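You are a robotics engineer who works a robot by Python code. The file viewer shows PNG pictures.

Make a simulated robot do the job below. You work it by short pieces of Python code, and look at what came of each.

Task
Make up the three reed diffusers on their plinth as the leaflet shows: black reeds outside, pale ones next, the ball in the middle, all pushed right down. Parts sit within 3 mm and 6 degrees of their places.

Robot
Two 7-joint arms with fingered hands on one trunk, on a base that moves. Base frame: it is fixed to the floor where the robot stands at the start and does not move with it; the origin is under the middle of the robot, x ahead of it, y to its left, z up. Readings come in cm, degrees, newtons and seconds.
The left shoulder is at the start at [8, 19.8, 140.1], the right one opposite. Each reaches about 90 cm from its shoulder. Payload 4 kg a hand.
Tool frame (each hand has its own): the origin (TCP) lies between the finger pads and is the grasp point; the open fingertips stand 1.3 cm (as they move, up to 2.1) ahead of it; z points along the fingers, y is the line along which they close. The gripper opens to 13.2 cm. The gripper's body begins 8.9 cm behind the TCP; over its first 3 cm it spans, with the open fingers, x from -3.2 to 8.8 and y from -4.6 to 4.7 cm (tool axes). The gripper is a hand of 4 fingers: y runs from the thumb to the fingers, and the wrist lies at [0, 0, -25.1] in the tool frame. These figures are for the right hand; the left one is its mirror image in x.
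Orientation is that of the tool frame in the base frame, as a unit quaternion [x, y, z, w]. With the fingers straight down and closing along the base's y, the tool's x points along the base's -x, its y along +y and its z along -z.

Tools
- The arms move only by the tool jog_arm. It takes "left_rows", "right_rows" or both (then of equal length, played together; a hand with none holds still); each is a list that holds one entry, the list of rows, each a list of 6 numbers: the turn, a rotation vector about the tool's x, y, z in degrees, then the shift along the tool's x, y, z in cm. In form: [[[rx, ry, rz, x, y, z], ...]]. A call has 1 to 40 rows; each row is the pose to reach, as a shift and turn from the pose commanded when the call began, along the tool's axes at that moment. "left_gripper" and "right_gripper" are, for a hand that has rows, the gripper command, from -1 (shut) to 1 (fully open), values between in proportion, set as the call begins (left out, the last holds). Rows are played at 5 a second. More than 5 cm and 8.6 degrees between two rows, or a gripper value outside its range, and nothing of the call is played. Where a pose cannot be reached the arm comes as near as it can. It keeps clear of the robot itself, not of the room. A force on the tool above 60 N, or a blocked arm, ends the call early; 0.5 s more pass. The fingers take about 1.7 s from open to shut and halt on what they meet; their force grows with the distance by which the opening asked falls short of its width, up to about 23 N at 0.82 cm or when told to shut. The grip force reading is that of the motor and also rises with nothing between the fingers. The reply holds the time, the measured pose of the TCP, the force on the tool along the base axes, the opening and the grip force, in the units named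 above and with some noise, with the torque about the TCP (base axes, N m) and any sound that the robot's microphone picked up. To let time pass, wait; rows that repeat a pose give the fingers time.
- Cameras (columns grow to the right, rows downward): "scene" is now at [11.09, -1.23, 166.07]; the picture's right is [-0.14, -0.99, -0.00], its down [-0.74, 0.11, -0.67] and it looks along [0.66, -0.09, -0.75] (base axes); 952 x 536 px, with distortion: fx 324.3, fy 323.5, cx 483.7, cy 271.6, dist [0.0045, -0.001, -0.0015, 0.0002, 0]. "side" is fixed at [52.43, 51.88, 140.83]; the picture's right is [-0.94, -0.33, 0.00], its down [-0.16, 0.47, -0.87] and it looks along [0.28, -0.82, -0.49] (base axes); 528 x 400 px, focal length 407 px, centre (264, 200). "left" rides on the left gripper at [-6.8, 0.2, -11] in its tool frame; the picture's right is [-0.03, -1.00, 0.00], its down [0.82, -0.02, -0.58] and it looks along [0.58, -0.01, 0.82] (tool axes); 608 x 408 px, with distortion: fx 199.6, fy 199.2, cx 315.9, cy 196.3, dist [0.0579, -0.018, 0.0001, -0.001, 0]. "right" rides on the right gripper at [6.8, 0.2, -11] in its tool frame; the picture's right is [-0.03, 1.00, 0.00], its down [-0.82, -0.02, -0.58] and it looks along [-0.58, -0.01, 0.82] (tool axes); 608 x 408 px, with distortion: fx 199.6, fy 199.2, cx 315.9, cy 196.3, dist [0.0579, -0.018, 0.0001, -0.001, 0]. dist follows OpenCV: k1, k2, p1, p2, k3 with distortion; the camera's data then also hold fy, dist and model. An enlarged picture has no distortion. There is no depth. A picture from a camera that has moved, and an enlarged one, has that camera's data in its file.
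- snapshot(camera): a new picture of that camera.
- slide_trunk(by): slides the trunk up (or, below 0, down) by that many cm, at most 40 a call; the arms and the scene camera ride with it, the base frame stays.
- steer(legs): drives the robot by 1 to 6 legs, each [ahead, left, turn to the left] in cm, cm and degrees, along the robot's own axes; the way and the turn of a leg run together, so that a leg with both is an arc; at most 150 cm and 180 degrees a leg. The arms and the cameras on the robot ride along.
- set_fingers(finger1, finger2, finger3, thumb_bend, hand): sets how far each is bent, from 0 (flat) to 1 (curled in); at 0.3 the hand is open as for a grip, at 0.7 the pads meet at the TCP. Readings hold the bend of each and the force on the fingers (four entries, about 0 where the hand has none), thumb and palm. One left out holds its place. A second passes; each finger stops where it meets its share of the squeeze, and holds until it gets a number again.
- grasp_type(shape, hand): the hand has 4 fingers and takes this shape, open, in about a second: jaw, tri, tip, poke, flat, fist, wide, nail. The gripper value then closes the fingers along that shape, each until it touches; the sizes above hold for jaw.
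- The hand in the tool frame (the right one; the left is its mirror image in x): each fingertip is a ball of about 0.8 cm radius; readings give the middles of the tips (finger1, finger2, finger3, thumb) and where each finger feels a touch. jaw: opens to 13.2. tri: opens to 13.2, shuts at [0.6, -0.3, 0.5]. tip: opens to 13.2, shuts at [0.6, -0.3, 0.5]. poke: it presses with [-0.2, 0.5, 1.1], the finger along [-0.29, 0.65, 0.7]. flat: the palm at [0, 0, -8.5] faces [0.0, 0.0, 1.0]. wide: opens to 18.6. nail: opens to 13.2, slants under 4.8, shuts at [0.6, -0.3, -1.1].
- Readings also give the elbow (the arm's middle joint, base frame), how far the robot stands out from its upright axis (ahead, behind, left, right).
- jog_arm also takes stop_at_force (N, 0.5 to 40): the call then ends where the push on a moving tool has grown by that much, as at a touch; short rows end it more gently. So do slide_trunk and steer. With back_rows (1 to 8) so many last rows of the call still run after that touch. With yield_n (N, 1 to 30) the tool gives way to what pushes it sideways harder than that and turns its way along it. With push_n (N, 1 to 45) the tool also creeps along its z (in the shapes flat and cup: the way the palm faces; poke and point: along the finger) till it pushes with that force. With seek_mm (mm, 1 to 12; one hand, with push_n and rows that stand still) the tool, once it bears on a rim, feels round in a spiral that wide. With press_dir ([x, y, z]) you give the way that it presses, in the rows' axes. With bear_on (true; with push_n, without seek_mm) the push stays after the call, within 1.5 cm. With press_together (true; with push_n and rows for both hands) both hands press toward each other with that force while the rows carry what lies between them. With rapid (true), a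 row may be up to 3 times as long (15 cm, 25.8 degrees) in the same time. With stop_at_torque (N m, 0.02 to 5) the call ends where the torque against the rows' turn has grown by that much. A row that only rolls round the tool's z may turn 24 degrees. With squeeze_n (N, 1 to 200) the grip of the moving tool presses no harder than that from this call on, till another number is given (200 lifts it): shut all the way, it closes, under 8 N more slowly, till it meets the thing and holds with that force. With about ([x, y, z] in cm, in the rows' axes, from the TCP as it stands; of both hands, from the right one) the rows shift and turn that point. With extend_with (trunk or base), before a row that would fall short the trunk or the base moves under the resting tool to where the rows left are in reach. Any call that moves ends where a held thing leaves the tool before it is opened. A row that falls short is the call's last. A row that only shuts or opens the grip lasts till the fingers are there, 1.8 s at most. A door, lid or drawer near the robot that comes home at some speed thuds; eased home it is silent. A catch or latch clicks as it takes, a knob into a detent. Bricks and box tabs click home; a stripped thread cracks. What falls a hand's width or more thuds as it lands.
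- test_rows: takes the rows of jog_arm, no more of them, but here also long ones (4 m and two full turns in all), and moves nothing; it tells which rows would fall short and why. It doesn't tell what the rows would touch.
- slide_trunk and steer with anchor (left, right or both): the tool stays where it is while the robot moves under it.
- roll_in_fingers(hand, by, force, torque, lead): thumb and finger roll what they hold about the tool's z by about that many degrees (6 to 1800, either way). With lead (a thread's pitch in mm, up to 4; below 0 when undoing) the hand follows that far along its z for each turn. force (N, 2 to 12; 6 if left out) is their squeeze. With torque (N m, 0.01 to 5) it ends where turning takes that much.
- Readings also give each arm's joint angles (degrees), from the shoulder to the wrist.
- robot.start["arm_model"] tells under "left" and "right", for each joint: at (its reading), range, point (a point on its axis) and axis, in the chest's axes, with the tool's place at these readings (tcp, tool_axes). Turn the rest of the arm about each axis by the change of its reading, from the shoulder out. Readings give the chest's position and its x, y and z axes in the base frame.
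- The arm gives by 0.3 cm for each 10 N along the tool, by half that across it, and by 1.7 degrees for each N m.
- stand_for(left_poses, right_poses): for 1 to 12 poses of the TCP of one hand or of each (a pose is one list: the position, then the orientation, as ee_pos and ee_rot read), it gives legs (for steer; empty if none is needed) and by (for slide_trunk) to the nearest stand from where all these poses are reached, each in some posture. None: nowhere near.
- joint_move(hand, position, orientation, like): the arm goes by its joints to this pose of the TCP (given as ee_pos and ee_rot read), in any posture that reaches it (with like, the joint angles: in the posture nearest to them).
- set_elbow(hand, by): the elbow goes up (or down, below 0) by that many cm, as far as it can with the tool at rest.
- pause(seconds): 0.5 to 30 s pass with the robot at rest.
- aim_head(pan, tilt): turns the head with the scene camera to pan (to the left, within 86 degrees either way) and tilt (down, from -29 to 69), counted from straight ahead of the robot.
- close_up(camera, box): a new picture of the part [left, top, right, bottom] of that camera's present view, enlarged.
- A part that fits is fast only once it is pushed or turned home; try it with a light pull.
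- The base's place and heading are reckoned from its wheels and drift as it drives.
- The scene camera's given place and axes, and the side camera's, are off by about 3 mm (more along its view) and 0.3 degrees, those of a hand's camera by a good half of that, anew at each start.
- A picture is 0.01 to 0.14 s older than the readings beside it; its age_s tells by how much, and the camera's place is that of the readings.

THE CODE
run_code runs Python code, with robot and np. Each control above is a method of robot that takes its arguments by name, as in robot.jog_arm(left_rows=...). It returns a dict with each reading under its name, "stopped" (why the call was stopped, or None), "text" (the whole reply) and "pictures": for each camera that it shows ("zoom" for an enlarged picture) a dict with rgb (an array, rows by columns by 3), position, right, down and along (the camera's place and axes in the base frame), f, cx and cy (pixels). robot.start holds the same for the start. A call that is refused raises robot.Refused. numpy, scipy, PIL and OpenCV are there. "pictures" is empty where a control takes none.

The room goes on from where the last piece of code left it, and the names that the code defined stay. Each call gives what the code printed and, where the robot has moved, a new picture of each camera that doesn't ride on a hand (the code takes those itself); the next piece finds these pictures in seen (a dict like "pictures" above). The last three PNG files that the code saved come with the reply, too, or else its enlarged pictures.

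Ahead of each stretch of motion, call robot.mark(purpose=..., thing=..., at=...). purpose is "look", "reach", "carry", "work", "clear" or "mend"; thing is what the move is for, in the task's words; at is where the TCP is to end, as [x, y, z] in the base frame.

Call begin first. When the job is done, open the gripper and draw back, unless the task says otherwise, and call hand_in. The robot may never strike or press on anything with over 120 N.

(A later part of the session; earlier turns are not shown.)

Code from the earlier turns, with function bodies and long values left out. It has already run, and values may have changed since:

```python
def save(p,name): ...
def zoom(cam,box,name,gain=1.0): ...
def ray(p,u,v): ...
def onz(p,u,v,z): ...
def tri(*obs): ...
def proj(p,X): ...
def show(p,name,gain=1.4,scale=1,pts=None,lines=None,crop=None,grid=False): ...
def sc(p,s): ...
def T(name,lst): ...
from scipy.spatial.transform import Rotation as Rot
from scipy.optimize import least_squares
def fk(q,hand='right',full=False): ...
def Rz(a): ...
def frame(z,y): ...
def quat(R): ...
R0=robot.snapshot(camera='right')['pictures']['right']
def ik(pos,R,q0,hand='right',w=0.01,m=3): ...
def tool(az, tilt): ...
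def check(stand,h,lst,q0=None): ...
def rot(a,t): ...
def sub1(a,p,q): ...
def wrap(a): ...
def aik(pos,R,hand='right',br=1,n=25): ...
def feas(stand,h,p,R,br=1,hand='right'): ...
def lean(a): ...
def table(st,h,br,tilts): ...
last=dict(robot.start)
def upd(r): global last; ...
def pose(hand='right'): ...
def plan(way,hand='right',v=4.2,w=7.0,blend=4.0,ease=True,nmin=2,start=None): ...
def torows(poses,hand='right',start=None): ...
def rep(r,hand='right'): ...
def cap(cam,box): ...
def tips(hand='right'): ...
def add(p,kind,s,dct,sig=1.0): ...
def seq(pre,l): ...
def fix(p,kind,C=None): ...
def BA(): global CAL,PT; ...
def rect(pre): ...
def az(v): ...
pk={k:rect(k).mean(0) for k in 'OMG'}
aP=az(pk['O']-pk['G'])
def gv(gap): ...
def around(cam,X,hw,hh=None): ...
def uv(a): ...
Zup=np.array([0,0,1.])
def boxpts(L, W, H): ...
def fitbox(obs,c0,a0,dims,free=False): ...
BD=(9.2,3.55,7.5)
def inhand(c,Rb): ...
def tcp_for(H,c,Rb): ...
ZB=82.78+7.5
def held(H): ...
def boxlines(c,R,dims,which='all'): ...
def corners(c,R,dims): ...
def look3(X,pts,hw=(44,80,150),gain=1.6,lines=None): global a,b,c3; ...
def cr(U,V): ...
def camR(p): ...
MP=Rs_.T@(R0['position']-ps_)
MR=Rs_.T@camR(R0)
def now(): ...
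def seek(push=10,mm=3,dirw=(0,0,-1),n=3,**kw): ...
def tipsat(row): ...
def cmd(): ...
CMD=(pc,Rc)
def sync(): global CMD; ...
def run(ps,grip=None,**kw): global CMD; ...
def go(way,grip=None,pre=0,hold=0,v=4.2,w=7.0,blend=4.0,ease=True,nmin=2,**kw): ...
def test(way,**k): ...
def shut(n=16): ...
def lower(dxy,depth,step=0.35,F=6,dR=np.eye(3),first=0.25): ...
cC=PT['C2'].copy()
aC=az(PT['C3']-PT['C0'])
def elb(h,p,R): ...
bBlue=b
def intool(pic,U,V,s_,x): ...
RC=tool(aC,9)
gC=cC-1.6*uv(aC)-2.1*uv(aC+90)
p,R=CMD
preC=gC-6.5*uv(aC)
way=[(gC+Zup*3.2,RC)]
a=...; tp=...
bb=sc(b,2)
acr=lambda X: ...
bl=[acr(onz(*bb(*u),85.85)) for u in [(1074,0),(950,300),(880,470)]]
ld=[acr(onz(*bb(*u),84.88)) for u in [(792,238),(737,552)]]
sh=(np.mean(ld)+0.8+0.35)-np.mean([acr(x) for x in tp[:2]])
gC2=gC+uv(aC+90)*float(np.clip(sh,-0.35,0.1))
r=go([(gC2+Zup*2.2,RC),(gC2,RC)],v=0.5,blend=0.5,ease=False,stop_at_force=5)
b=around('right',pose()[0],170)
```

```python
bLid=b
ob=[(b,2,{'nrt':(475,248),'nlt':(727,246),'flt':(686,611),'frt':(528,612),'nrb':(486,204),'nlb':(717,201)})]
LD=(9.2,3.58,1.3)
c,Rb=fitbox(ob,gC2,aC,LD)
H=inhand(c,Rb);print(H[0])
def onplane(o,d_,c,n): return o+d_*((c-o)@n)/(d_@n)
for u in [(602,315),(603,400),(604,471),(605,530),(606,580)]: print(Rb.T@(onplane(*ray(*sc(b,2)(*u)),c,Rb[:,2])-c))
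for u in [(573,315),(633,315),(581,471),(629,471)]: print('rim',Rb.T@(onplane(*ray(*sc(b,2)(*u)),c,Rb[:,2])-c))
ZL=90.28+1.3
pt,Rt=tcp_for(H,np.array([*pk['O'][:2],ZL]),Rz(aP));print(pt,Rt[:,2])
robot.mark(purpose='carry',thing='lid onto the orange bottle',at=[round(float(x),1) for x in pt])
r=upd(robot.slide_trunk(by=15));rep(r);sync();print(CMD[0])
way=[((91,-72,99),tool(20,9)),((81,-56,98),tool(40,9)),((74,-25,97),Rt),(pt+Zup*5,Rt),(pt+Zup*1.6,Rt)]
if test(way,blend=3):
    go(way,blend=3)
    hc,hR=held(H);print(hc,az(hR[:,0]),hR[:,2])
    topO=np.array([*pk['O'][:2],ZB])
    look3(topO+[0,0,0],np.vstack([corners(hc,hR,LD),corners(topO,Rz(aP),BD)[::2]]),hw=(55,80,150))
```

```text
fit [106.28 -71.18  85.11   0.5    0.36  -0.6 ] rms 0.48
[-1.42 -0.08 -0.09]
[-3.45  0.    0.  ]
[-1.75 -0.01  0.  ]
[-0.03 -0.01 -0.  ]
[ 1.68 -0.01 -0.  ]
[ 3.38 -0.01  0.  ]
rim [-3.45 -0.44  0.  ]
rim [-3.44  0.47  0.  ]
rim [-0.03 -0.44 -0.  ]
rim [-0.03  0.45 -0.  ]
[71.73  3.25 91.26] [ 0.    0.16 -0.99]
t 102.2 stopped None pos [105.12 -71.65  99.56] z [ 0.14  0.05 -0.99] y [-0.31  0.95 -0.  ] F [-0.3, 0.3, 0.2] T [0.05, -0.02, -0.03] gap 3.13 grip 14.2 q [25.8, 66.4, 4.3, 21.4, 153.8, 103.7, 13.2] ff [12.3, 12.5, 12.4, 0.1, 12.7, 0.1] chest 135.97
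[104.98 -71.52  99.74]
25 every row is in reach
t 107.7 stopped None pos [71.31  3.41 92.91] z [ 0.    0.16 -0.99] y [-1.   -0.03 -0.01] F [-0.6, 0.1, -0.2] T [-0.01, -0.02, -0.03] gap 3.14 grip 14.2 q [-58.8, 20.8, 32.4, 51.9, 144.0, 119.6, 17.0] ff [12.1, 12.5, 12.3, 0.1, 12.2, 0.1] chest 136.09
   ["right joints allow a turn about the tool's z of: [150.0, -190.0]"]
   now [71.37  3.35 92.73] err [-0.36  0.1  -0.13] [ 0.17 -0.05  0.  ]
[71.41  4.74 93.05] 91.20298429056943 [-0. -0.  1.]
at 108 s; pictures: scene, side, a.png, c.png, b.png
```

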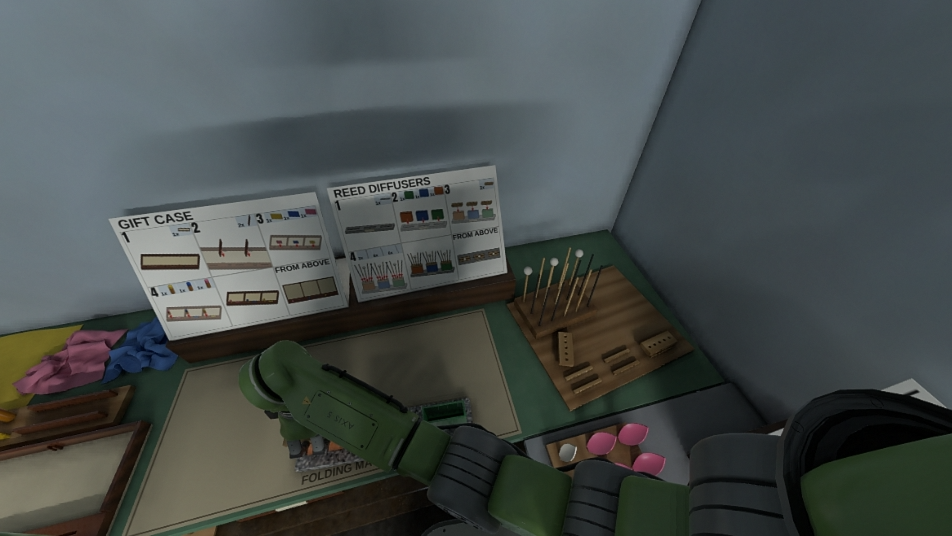

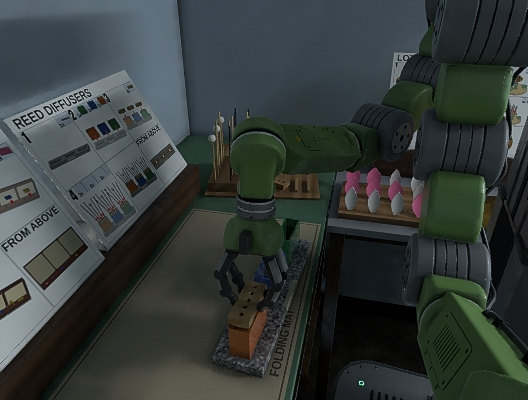

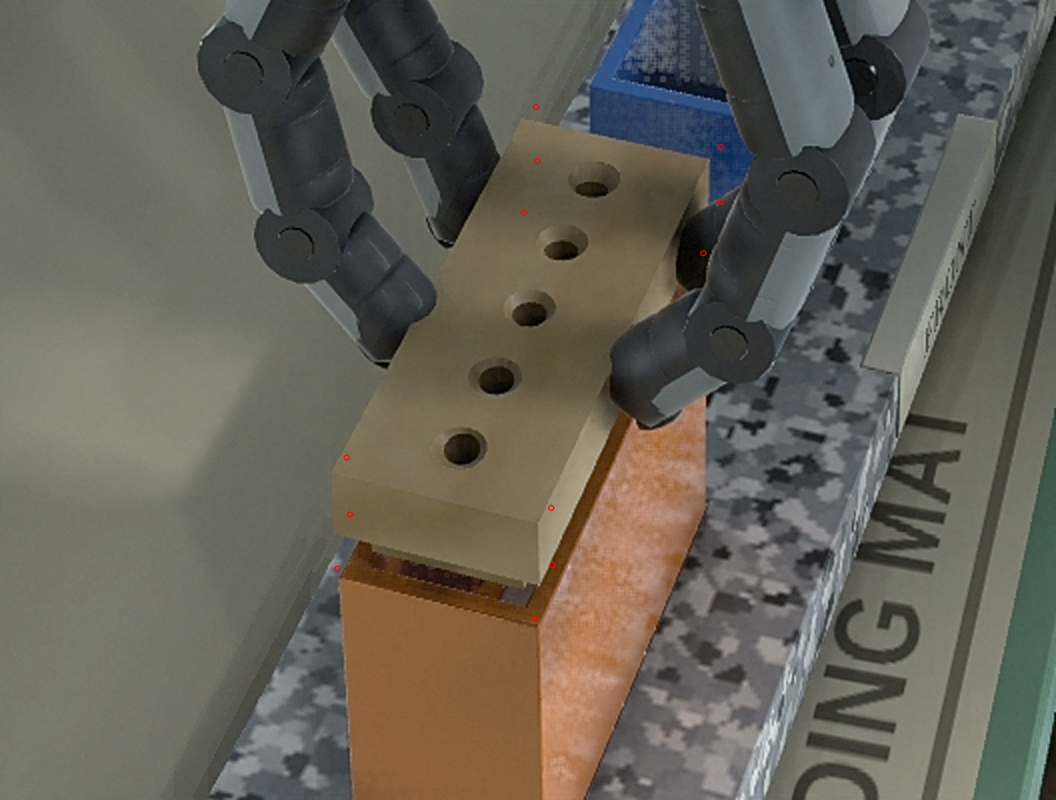

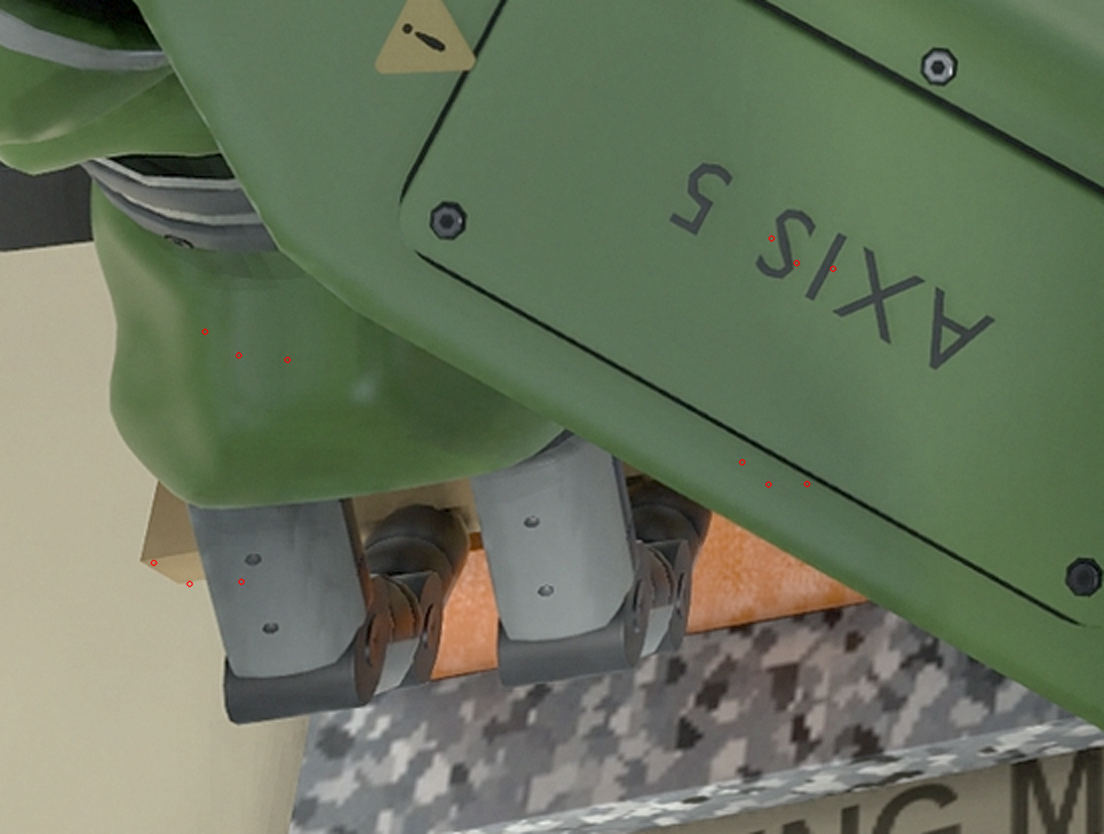

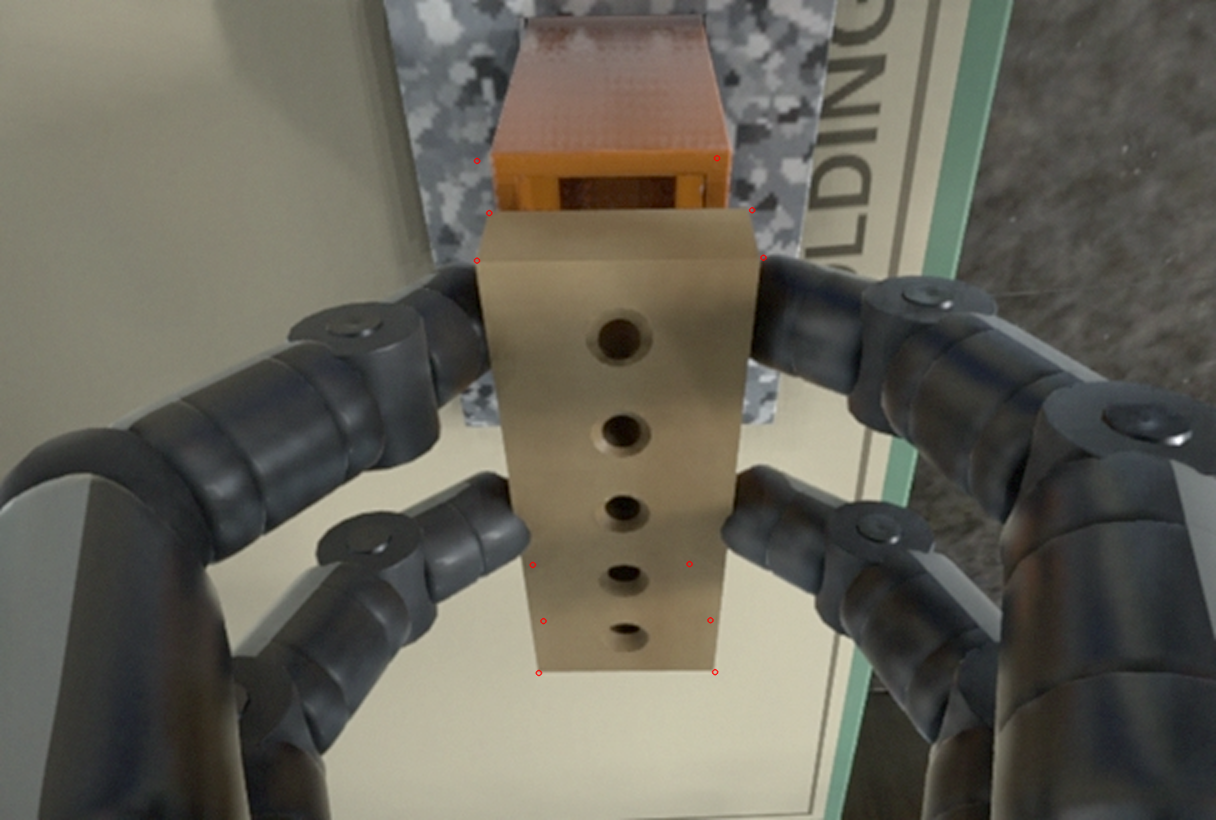

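```python
def joint(obs,c0,t0,dims=LD,tdims=BD):
    # obs: (picture, scale, kind, part corners, target corners)
    M=boxpts(*dims);N=boxpts(*tdims)
    def f(x):
        R=Rz(aP)@Rot.from_rotvec(np.radians(x[3:6])).as_matrix();Rt_=Rz(aP+x[9]);res=list((x[6:9]-t0)/[.15,.15,.05])+[x[9]/.3]+list(x[10:13]/.25)+list(x[13:16]/.12)
        for p,s_,kind,d1,d2 in obs:
            q={**p,'position':p['position']+(x[10:13] if kind=='right' else x[13:16] if kind=='scene' else 0)}
            for k,(U,V) in d1.items(): res+=list((proj(q,x[:3]+R@M[k])[0]-[(U+.5)/s_-.5,(V+.5)/s_-.5])/.7)
            for k,(U,V) in d2.items(): res+=list((proj(q,x[6:9]+Rt_@N[k])[0]-[(U+.5)/s_-.5,(V+.5)/s_-.5])/.7)
        return np.array(res)
    s=least_squares(f,np.r_[c0,0,0,0,t0,0,np.zeros(6)]);x=s.x
    print('part',x[:3],x[3:6],'target',x[6:10],'cam off',x[10:],'rms',np.sqrt(np.mean(s.fun**2)).round(2))
    R=Rz(aP)@Rot.from_rotvec(np.radians(x[3:6])).as_matrix()
    return x[:3],R,x[6:9],Rz(aP+x[9])
c,Rb,tc,tR=joint([(a,2,'side',{'nrt':(523,119),'nlt':(708,158),'flt':(538,521),'frt':(332,472),'frb':(335,532),'flb':(540,585)},{'frt':(341,575),'flt':(540,625)}),
 (b,2,'right',{'nrt':(477,262),'nlt':(760,259),'flt':(714,670),'frt':(541,671),'nrb':(490,212),'nlb':(748,209)},{'nrt':(494,152),'nlt':(729,149)})],hc,topO)
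foot=c-2.1*Rb[:,2];print(tc-foot)
```

```text
part [71.53  5.06 92.97] [ 0.05 -0.16  0.19] target [71.65  4.77 90.29  0.15] cam off [ 0.12  0.24  0.04 -0.    0.   -0.  ] rms 0.96
[ 0.13 -0.3  -0.58]
at 108 s; pictures: none, as the robot has not moved
```

```python
p0_=now()[0]
lower((0.09,-0.28),1.9,step=0.3)
print('sank',p0_[2]-pose()[0][2],'of',c[2]-(tc[2]+1.3))
a=around('side',topO,55);show(a,'a.png',1.6,2,pts=corners(tc+[0,0,1.3],tR,LD))
```

```text
t 109.8 stopped stopped in row 8 (right hand): the force on the tool changed by as much as was asked; the commanded pose now lies on the row's line, as far along as the tool got pos [71.76  3.11 91.53] z [ 0.    0.16 -0.99] y [-1.   -0.03 -0.01] F [-0.7, -0.7, 1.1] T [-0.03, 0.05, -0.01] gap 3.14 grip 13.9 q [-58.4, 20.6, 30.9, 51.9, 145.4, 117.3, 17.8] ff [13.1, 13.4, 12.7, 0.0, 12.8, 0.1] chest 136.21
   ["right joints allow a turn about the tool's z of: [150.0, -190.0]", "stopped in row 8 (right hand): the force on the tool changed by as much as was asked; the commanded pose now lies on the row's line, as far along as the tool got"]
   now [71.67  3.04 91.49] err [-0.13  0.07  0.01] [0.09 0.   0.06]
sank 1.234620263571486 of 1.3837446950753929
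at 110 s; pictures: scene, side, a.png
```

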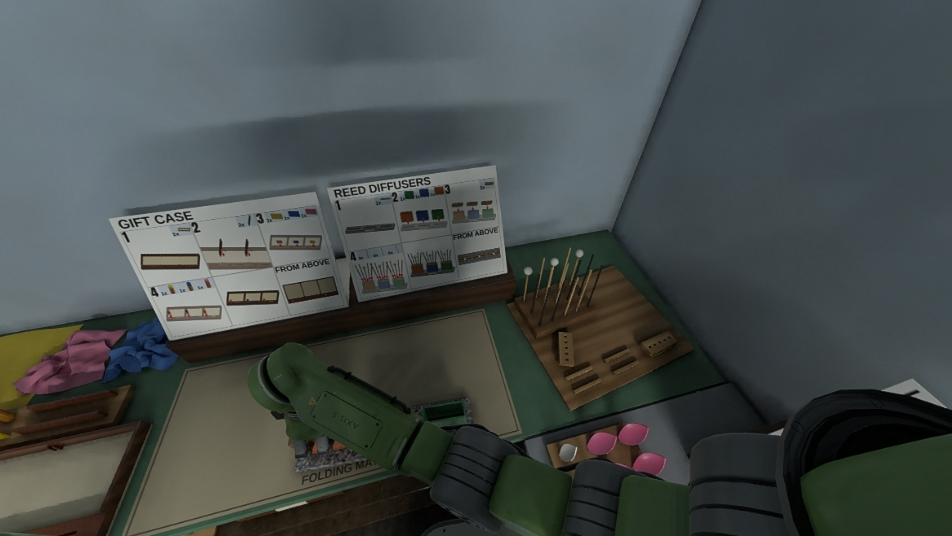

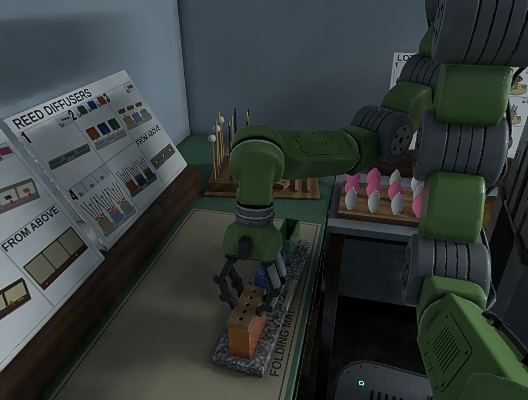

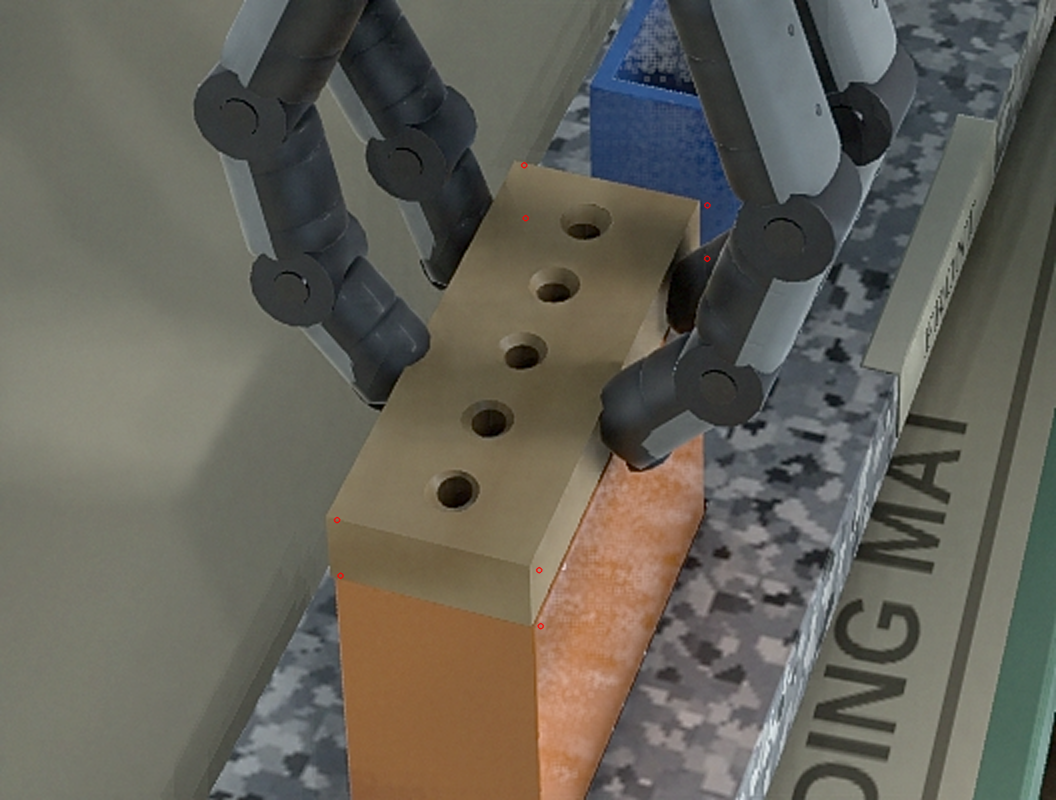

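```python
cLB=np.mean([PT[f'B{i}'] for i in range(5)],0);aLB=az(PT['B0']-PT['B4']);cLA=np.mean([PT[f'A{i}'] for i in range(5)],0);aLA=az(PT['A0']-PT['A4'])
print(cLB,aLB,cLA,aLA)
print([elb(136.2,(72,y,z),tool(aP,t)) for y,t in((-8.4,0),(-8.4,3),(-21.4,6)) for z in (91.5,96)])
RLB=tool(aLB,2);gLB=cLB.copy();gLB[2]=85.3
p,R=CMD
way=[(p+Zup*5,R),((77,-30,96),tool(95,9)),((82,-62,93),tool(100,5)),(gLB+Zup*5,RLB),(gLB+Zup*2,RLB)]
assert test(way)
robot.mark(purpose='clear',thing='lid on the orange bottle',at=[71.7,3,95])
run([CMD]*2,grip=gv(5.6))
robot.mark(purpose='reach',thing='lid on the rails',at=[round(float(x),1) for x in gLB])
go(way)
tp=tips();drop=np.c_[tp[:,:2],np.full(4,85.2)]
b=around('right',pose()[0]-Zup*2,170);show(b,'b.png',1.5,2,pts=np.vstack([drop,corners(cLB,Rz(aLB),LD)]))
```

```text
[ 83.92 -79.26  85.19] 105.26257747220615 [ 86.16 -54.18  84.87] -15.074460793669326
[(32, [53.0, -33.0, 113.0]), (30, [53.0, -33.0, 117.0]), (30, [53.0, -33.0, 111.0]), (31, [53.0, -33.0, 115.0]), (28, [48.0, -42.0, 110.0]), (25, [48.0, -42.0, 113.0])]
24 every row is in reach
t 112.2 stopped None pos [71.72  3.02 91.59] z [ 0.    0.16 -0.99] y [-1.   -0.03 -0.01] F [0.1, 0.1, -1.3] T [0.02, -0.01, 0.0] gap 5.56 grip 0.1 q [-58.3, 20.3, 31.0, 52.2, 145.4, 117.2, 17.7] ff [0.1, 0.1, 0.0, 0.0, 0.0, 0.0] chest 136.22
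   ["right joints allow a turn about the tool's z of: [150.0, -190.0]"]
   now [71.72  2.99 91.35] err [-0.07  0.03 -0.13] [ 0.19 -0.17  0.04]
t 117.9 stopped None pos [ 84.03 -79.29  87.29] z [-0.01  0.03 -1.  ] y [-0.96 -0.27  0.01] F [0.7, -0.6, 0.0] T [-0.01, -0.01, 0.02] gap 5.57 grip 0.0 q [41.0, 20.9, 39.7, 30.7, 143.3, 114.1, -94.1] ff [0.1, 0.0, 0.1, 0.0, 0.1, 0.0] chest 136.16
   ["right joints allow a turn about the tool's z of: [270.0, -80.0]"]
   now [ 83.93 -79.51  87.44] err [ 0.01 -0.25  0.14] [-0.01  0.39  0.03]
at 118 s; pictures: scene, side, b.png
```

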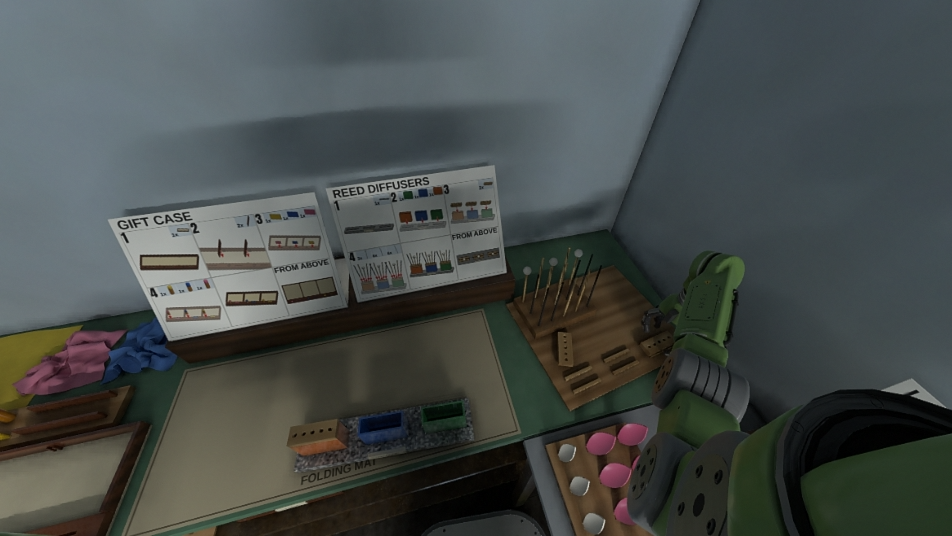

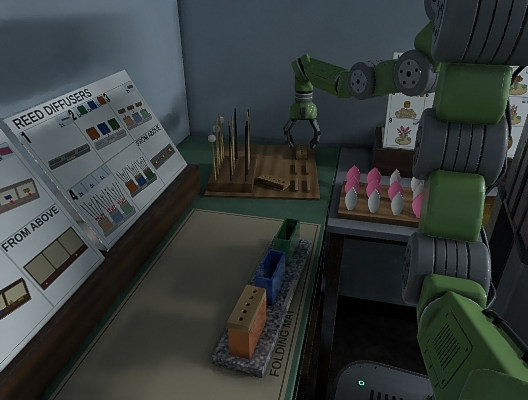

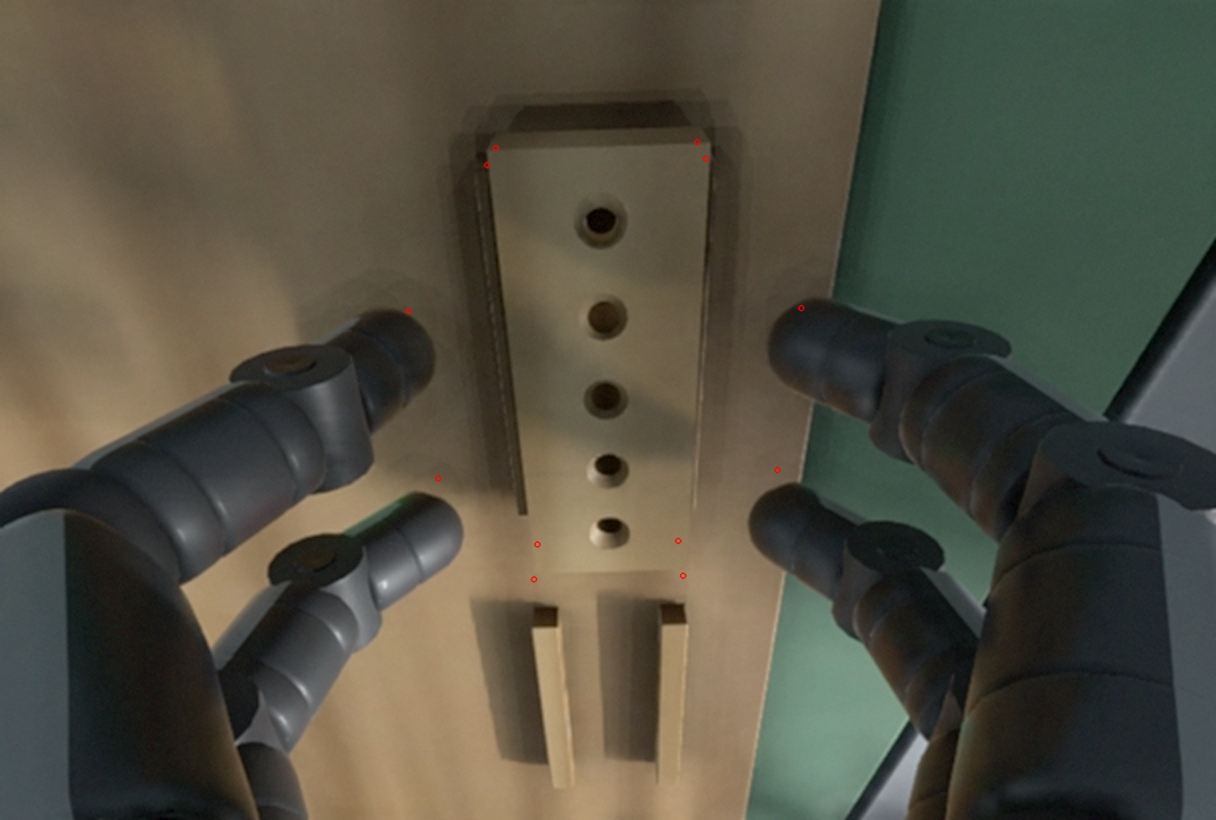

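```python
go([(gLB+[0,0,-0.03],RLB)],v=1.0,nmin=3)
shut(14);print(last['right_fingertips'])
b=around('right',pose()[0],170);show(b,'b.png',1.8,2)
```

```text
t 119.1 stopped None pos [ 83.96 -79.29  85.33] z [-0.01  0.03 -1.  ] y [-0.96 -0.27  0.01] F [0.5, 0.2, -0.5] T [0.02, 0.01, 0.05] gap 5.57 grip 0.0 q [41.1, 22.3, 36.0, 30.3, 145.3, 110.3, -92.2] ff [0.0, 0.0, 0.0, 0.0, 0.1, 0.0] chest 136.16
   ["right joints allow a turn about the tool's z of: [270.0, -80.0]"]
   now [ 83.93 -79.47  85.31] err [ 0.01 -0.22  0.04] [0.04 0.3  0.1 ]
t 120.8 stopped None pos [ 84.   -79.35  85.23] z [-0.01  0.03 -1.  ] y [-0.96 -0.27  0.01] F [0.0, -0.2, 0.0] T [-0.01, 0.02, 0.01] gap 3.35 grip 13.3 q [41.1, 22.1, 36.0, 30.5, 145.3, 110.2, -92.2] ff [11.6, 12.0, 11.7, 0.1, 12.1, 0.0] chest 136.16
   ["right joints allow a turn about the tool's z of: [270.0, -80.0]"]
   now [ 83.9  -79.38  85.39] err [-0.02 -0.13  0.12] [0.09 0.21 0.12]
[[1.78, 2.1, 0.46], [-1.8, 2.28, 0.51], [-1.78, -2.38, 0.49], [1.91, -2.38, 0.47]]
at 121 s; pictures: scene, side, b.png
```

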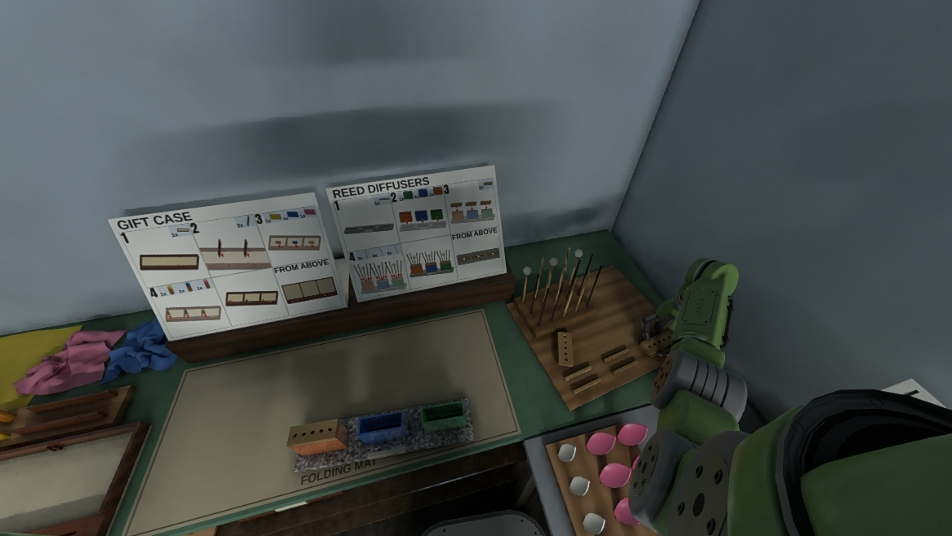

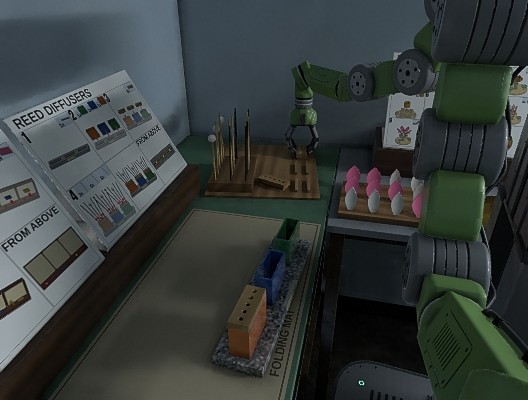

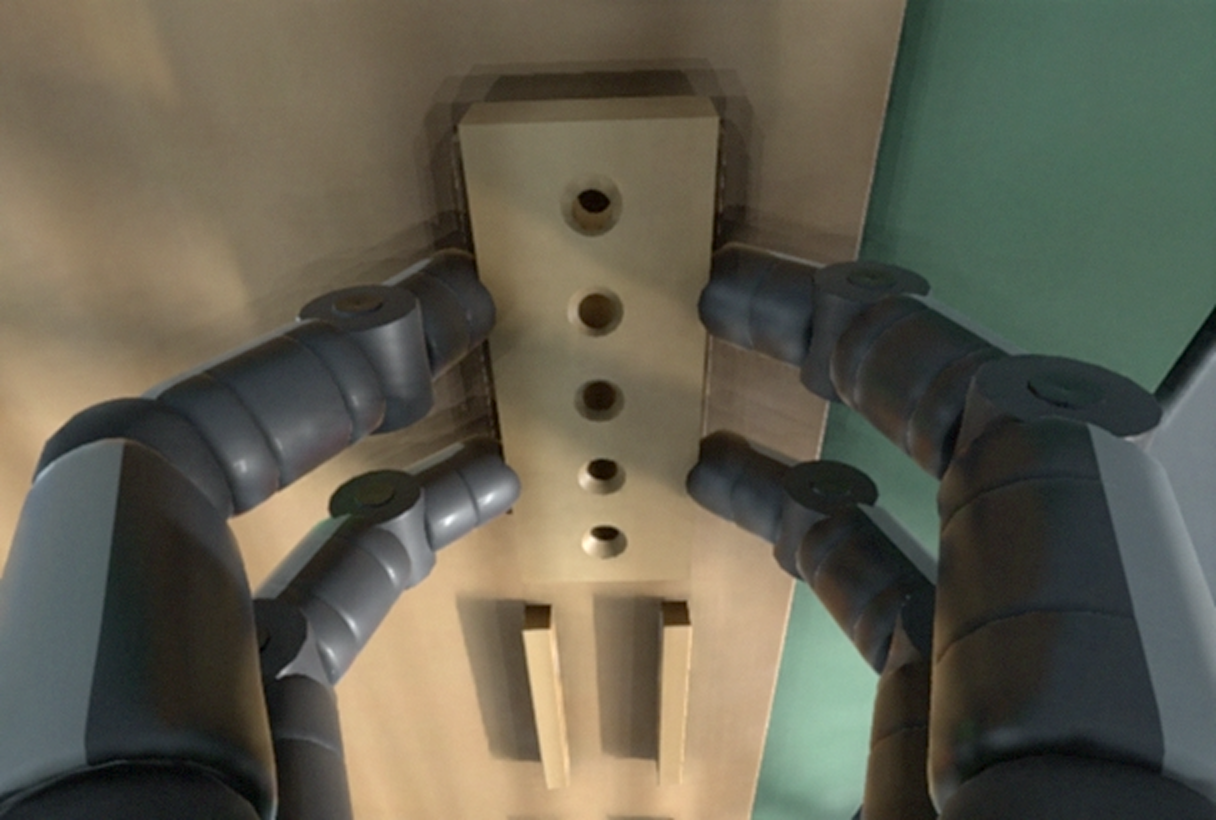

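```python
bLid2=b
c,Rb=fitbox([(b,2,{'nrt':(459,125),'nlt':(719,117),'flt':(686,580),'frt':(525,583),'nrb':(472,103),'nlb':(708,96)})],cLB,aLB,LD)
H=inhand(c,Rb);print(H[0])
topM=np.array([*pk['M'][:2],ZB])
pt,Rt=tcp_for(H,topM+[0,-0.1,1.3],Rz(aP));print(pt,Rt[:,2])
robot.mark(purpose='carry',thing='lid onto the blue bottle',at=[round(float(x),1) for x in pt])
way=[(CMD[0]+Zup*6,CMD[1]),((80,-52,95.5),Rt),((73,-24,96.5),Rt),(pt+Zup*5,Rt),(pt+Zup*1.6,Rt)]
if test(way,blend=3):
    go(way,blend=3)
    hc,hR=held(H);print(hc,az(hR[:,0]),hR[:,2])
    a=around('side',topM,55);show(a,'a.png',1.6,2)
    b=around('right',topM+[0,-1,0],165);show(b,'b.png',1.6,2)
```

```text
fit [ 84.05 -79.36  85.33   0.2    0.01   0.18] rms 0.64
[ 0.02 -0.15  0.06]
[71.91 -8.47 91.64] [-0.    0.04 -1.  ]
22 every row is in reach
t 126.2 stopped None pos [72.01 -8.43 93.24] z [ 0.    0.04 -1.  ] y [-1.   -0.02 -0.  ] F [0.2, -0.4, -0.1] T [0.03, 0.02, 0.01] gap 3.36 grip 14.2 q [-52.5, 0.2, 48.7, 61.2, 128.5, 138.4, -1.1] ff [11.4, 11.6, 11.8, 0.0, 11.2, 0.0] chest 136.61
   ["right joints allow a turn about the tool's z of: [190.0, -180.0]"]
   now [71.88 -8.54 93.21] err [-0.03 -0.06 -0.04] [ 0.03 -0.13  0.07]
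[72.02 -8.55 93.14] 91.2753579112494 [-0. -0.  1.]
at 126 s; pictures: scene, side, a.png, b.png
```

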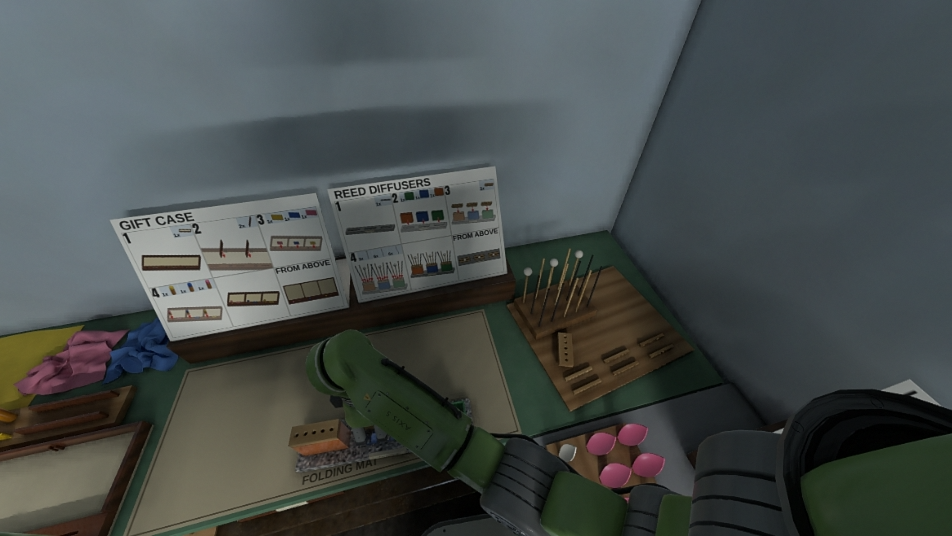

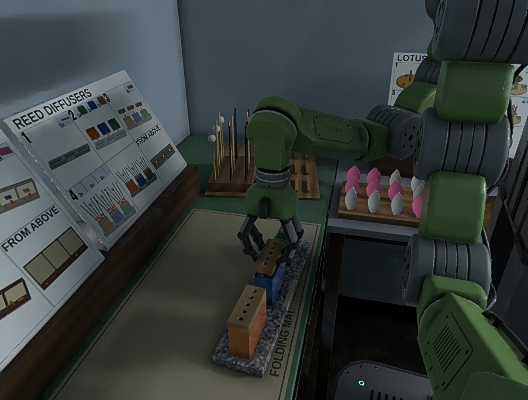

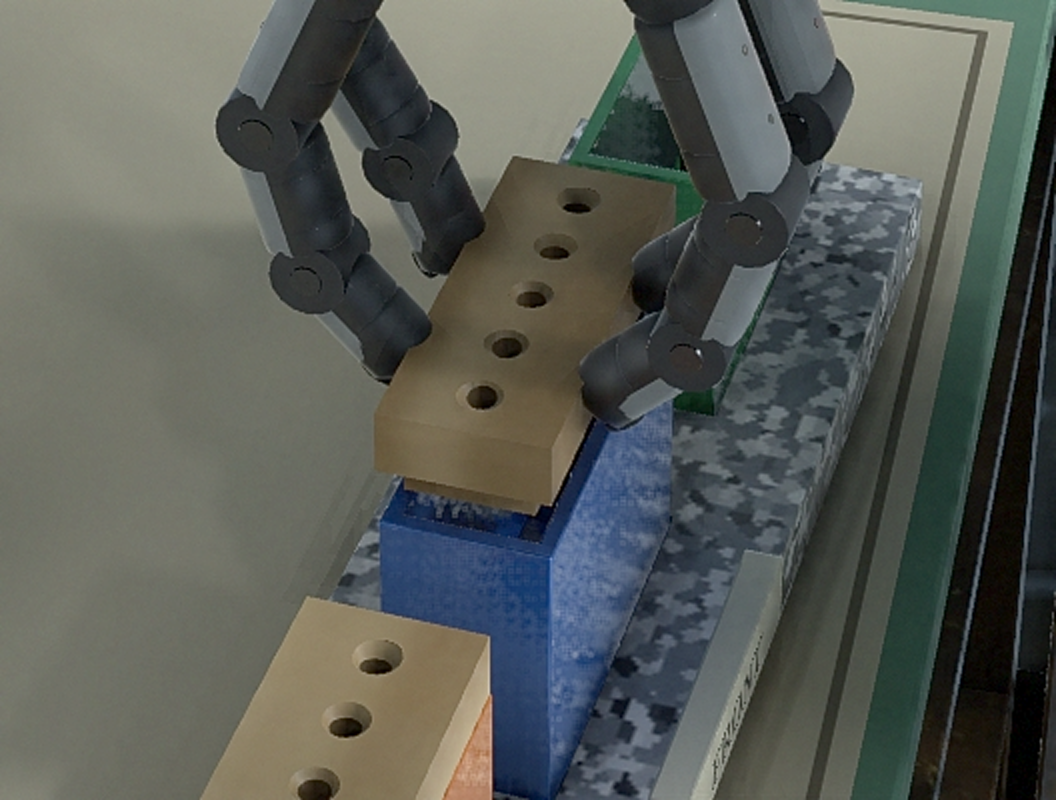

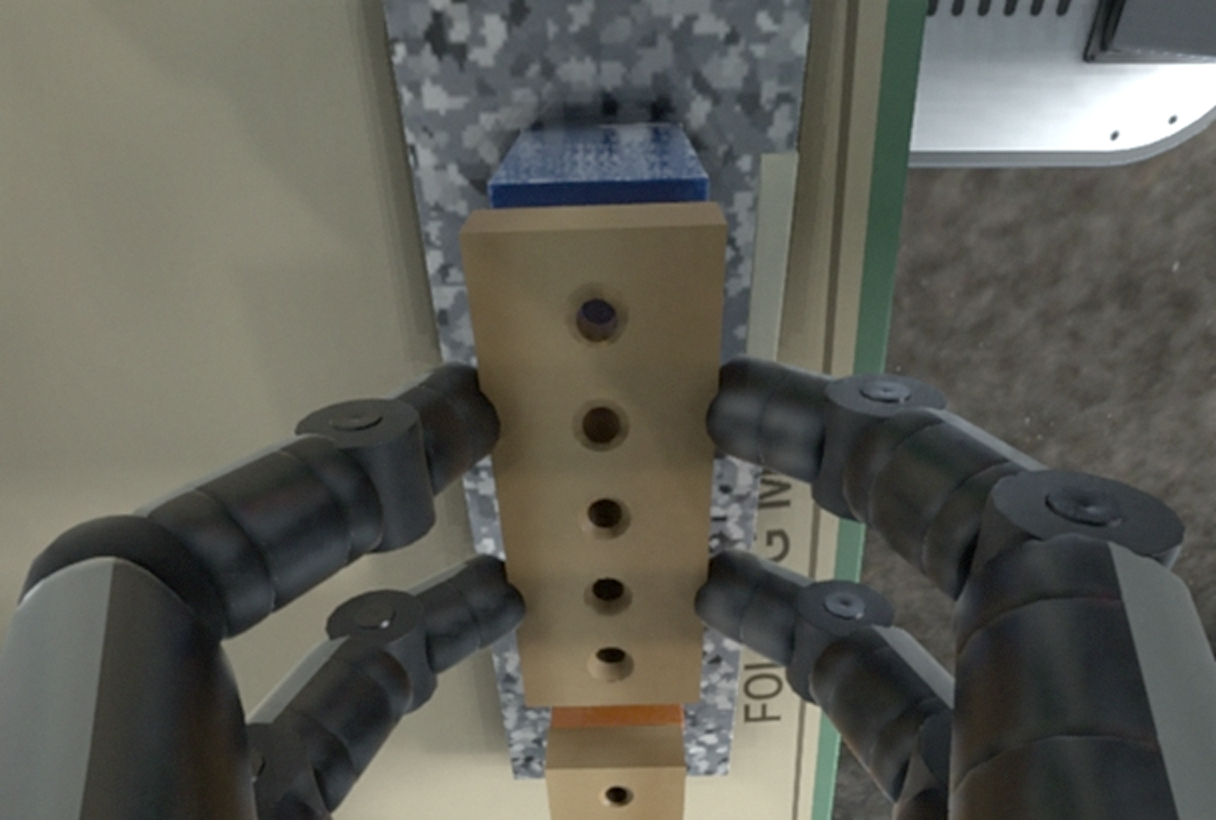

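```python
c,Rb,tc,tR=joint([(a,2,'side',{'nrt':(513,156),'nlt':(675,184),'flt':(553,448),'frt':(374,415),'frb':(376,470),'flb':(552,505)},{'frt':(380,517),'flt':(551,553)}),
 (b,2,'right',{'nrt':(461,233),'nlt':(727,224),'flt':(699,703),'frt':(526,706),'nrb':(472,211),'nlb':(717,202)},{'nrt':(490,184),'nlt':(708,178)})],hc,topM)
foot=c-2.1*Rb[:,2];print(tc-foot)
p0_=now()[0]
lower((tc-foot)[:2]*0.8,2.1,step=0.3)
print('sank',p0_[2]-pose()[0][2],'of',c[2]-(tc[2]+1.3))
a=around('side',topM,55);show(a,'a.png',1.6,2,pts=corners(tc+[0,0,1.3],tR,LD))
```

```text
part [72.1  -8.36 92.95] [ 0.46 -0.07  0.39] target [72.07 -8.46 90.3   0.03] cam off [ 0.07  0.19 -0.15 -0.   -0.   -0.  ] rms 0.67
[-0.01 -0.11 -0.55]
t 128.5 stopped stopped in row 9 (right hand): the force on the tool changed by as much as was asked; the commanded pose now lies on the row's line, as far along as the tool got pos [71.99 -8.59 91.79] z [ 0.    0.04 -1.  ] y [-1.   -0.02 -0.  ] F [-1.0, 1.0, 1.1] T [-0.08, -0.01, 0.0] gap 3.39 grip 13.8 q [-52.5, 0.7, 46.0, 61.7, 130.5, 135.6, 0.8] ff [12.0, 12.4, 12.3, 0.0, 11.9, 0.0] chest 136.6
   ["right joints allow a turn about the tool's z of: [180.0, -180.0]", "stopped in row 9 (right hand): the force on the tool changed by as much as was asked; the commanded pose now lies on the row's line, as far along as the tool got"]
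   now [71.85 -8.49 91.9 ] err [-0.11  0.1   0.16] [-0.03 -0.1  -0.05]
sank 1.3056026144213888 of 1.3464361084071044
at 128 s; pictures: scene, side, a.png
```

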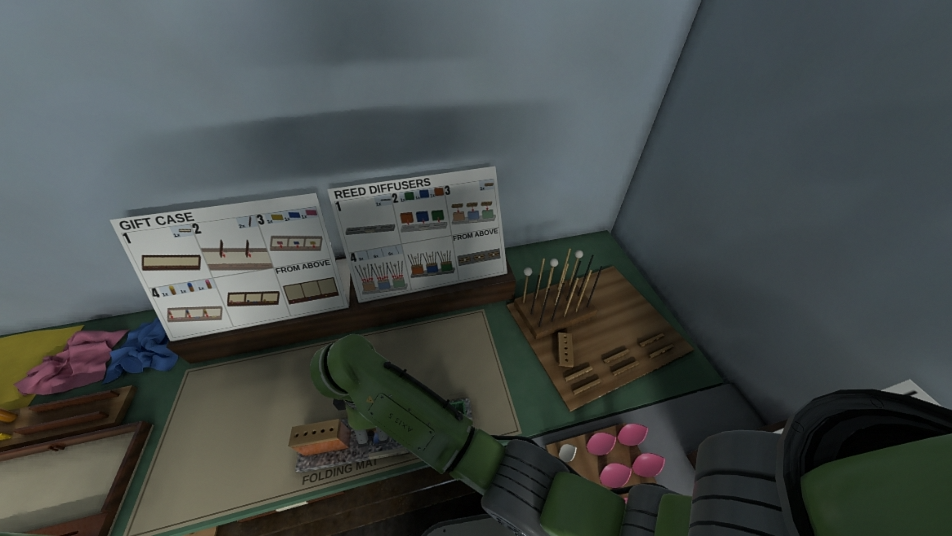

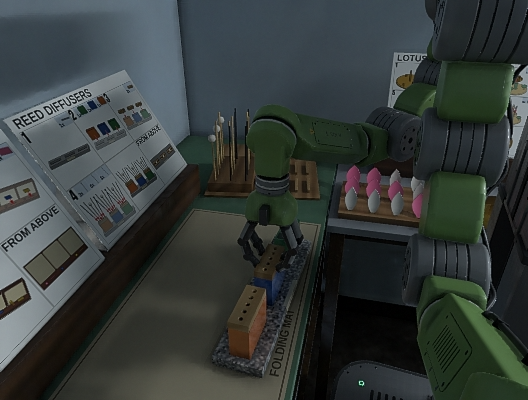

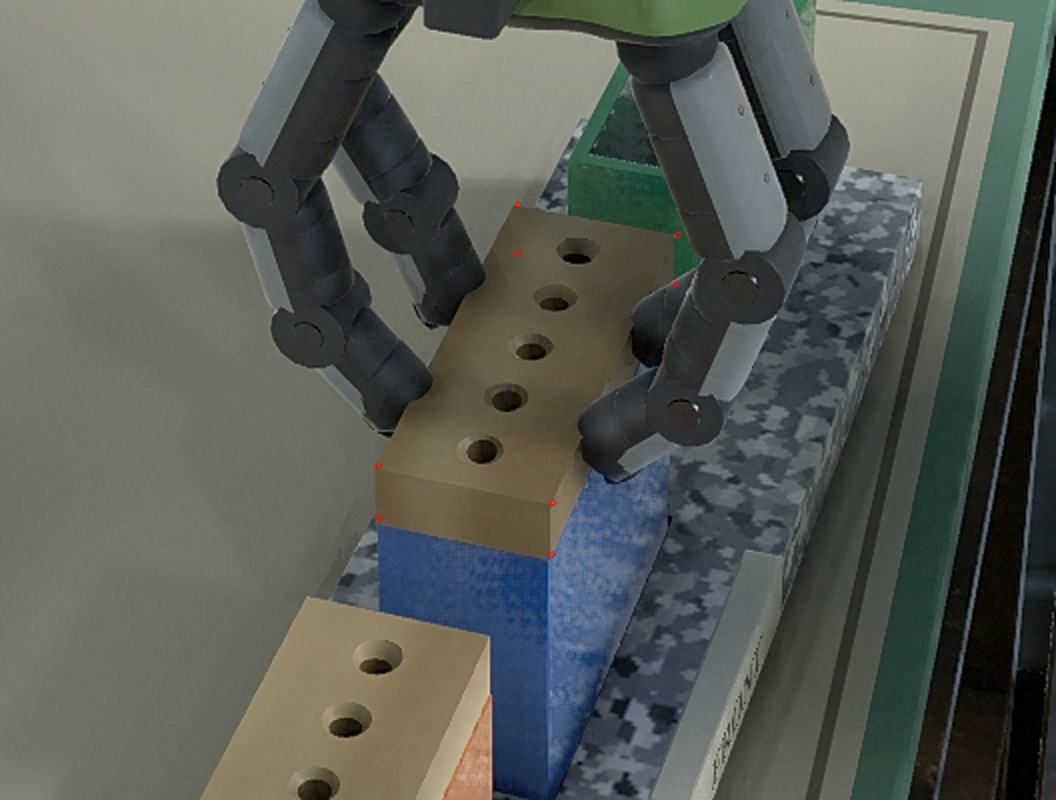

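```python
RLA=tool(aLA,5);gLA=cLA-0.3*uv(aLA);gLA[2]=84.8
p,R=CMD
way=[(p+Zup*5,R),((76,-30,96),tool(45,5)),((82,-48,93),tool(-5,5)),(gLA+Zup*5,RLA),(gLA+Zup*1.2,RLA)]
assert test(way,blend=3)
robot.mark(purpose='clear',thing='lid on the blue bottle',at=[72,-8.5,95])
run([CMD]*2,grip=gv(5.4))
robot.mark(purpose='reach',thing='lid in front of the reed block',at=[round(float(x),1) for x in gLA])
ps=plan(way,start=CMD,blend=3)+[(gLA+Zup*z,RLA) for z in (0.55,0.15,0)]
run(ps)
shut(14);print(last['right_fingertips'])
b=around('right',pose()[0],170);show(b,'b.png',1.8,2)
```

```text
20 every row is in reach
t 129.8 stopped None pos [72.   -8.62 91.74] z [ 0.    0.04 -1.  ] y [-1.   -0.02 -0.  ] F [0.7, 1.0, 0.7] T [-0.01, -0.02, 0.02] gap 5.41 grip 0.0 q [-52.4, 0.6, 45.9, 61.8, 130.7, 135.4, 0.9] ff [0.1, 0.0, 0.0, 0.0, 0.1, 0.1] chest 136.61
   ["right joints allow a turn about the tool's z of: [180.0, -180.0]"]
   now [72.02 -8.57 91.71] err [ 0.06  0.02 -0.03] [ 0.14 -0.16  0.06]
t 134.6 stopped None pos [ 85.96 -54.15  84.88] z [ 0.08 -0.02 -1.  ] y [0.26 0.97 0.  ] F [-0.6, -0.1, -0.7] T [0.0, 0.0, -0.03] gap 5.33 grip 0.1 q [12.0, -1.5, 25.8, 79.9, 137.1, 123.1, 50.0] ff [0.0, 0.0, 0.1, 0.0, 0.0, 0.1] chest 136.55
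   ["right joints allow a turn about the tool's z of: [120.0, -230.0]"]
   now [ 85.97 -54.08  84.65] err [ 0.1   0.02 -0.15] [ 0.03 -0.02  0.2 ]
t 135.9 stopped None pos [ 85.95 -54.18  84.91] z [ 0.08 -0.02 -1.  ] y [0.26 0.97 0.  ] F [-0.3, 0.0, 0.3] T [0.03, -0.03, -0.01] gap 3.35 grip 13.0 q [12.0, -1.6, 25.8, 80.0, 137.2, 123.0, 50.0] ff [1.2, 1.5, 1.3, 0.0, 1.4, 0.1] chest 136.55
   ["right joints allow a turn about the tool's z of: [120.0, -230.0]"]
   now [ 85.96 -54.11  84.68] err [ 0.09 -0.01 -0.12] [-0.   -0.09  0.21]
[[1.87, 2.7, 0.5], [-1.84, 2.52, 0.51], [-1.82, -2.44, 0.47], [1.87, -2.26, 0.55]]
at 136 s; pictures: scene, side, b.png
```

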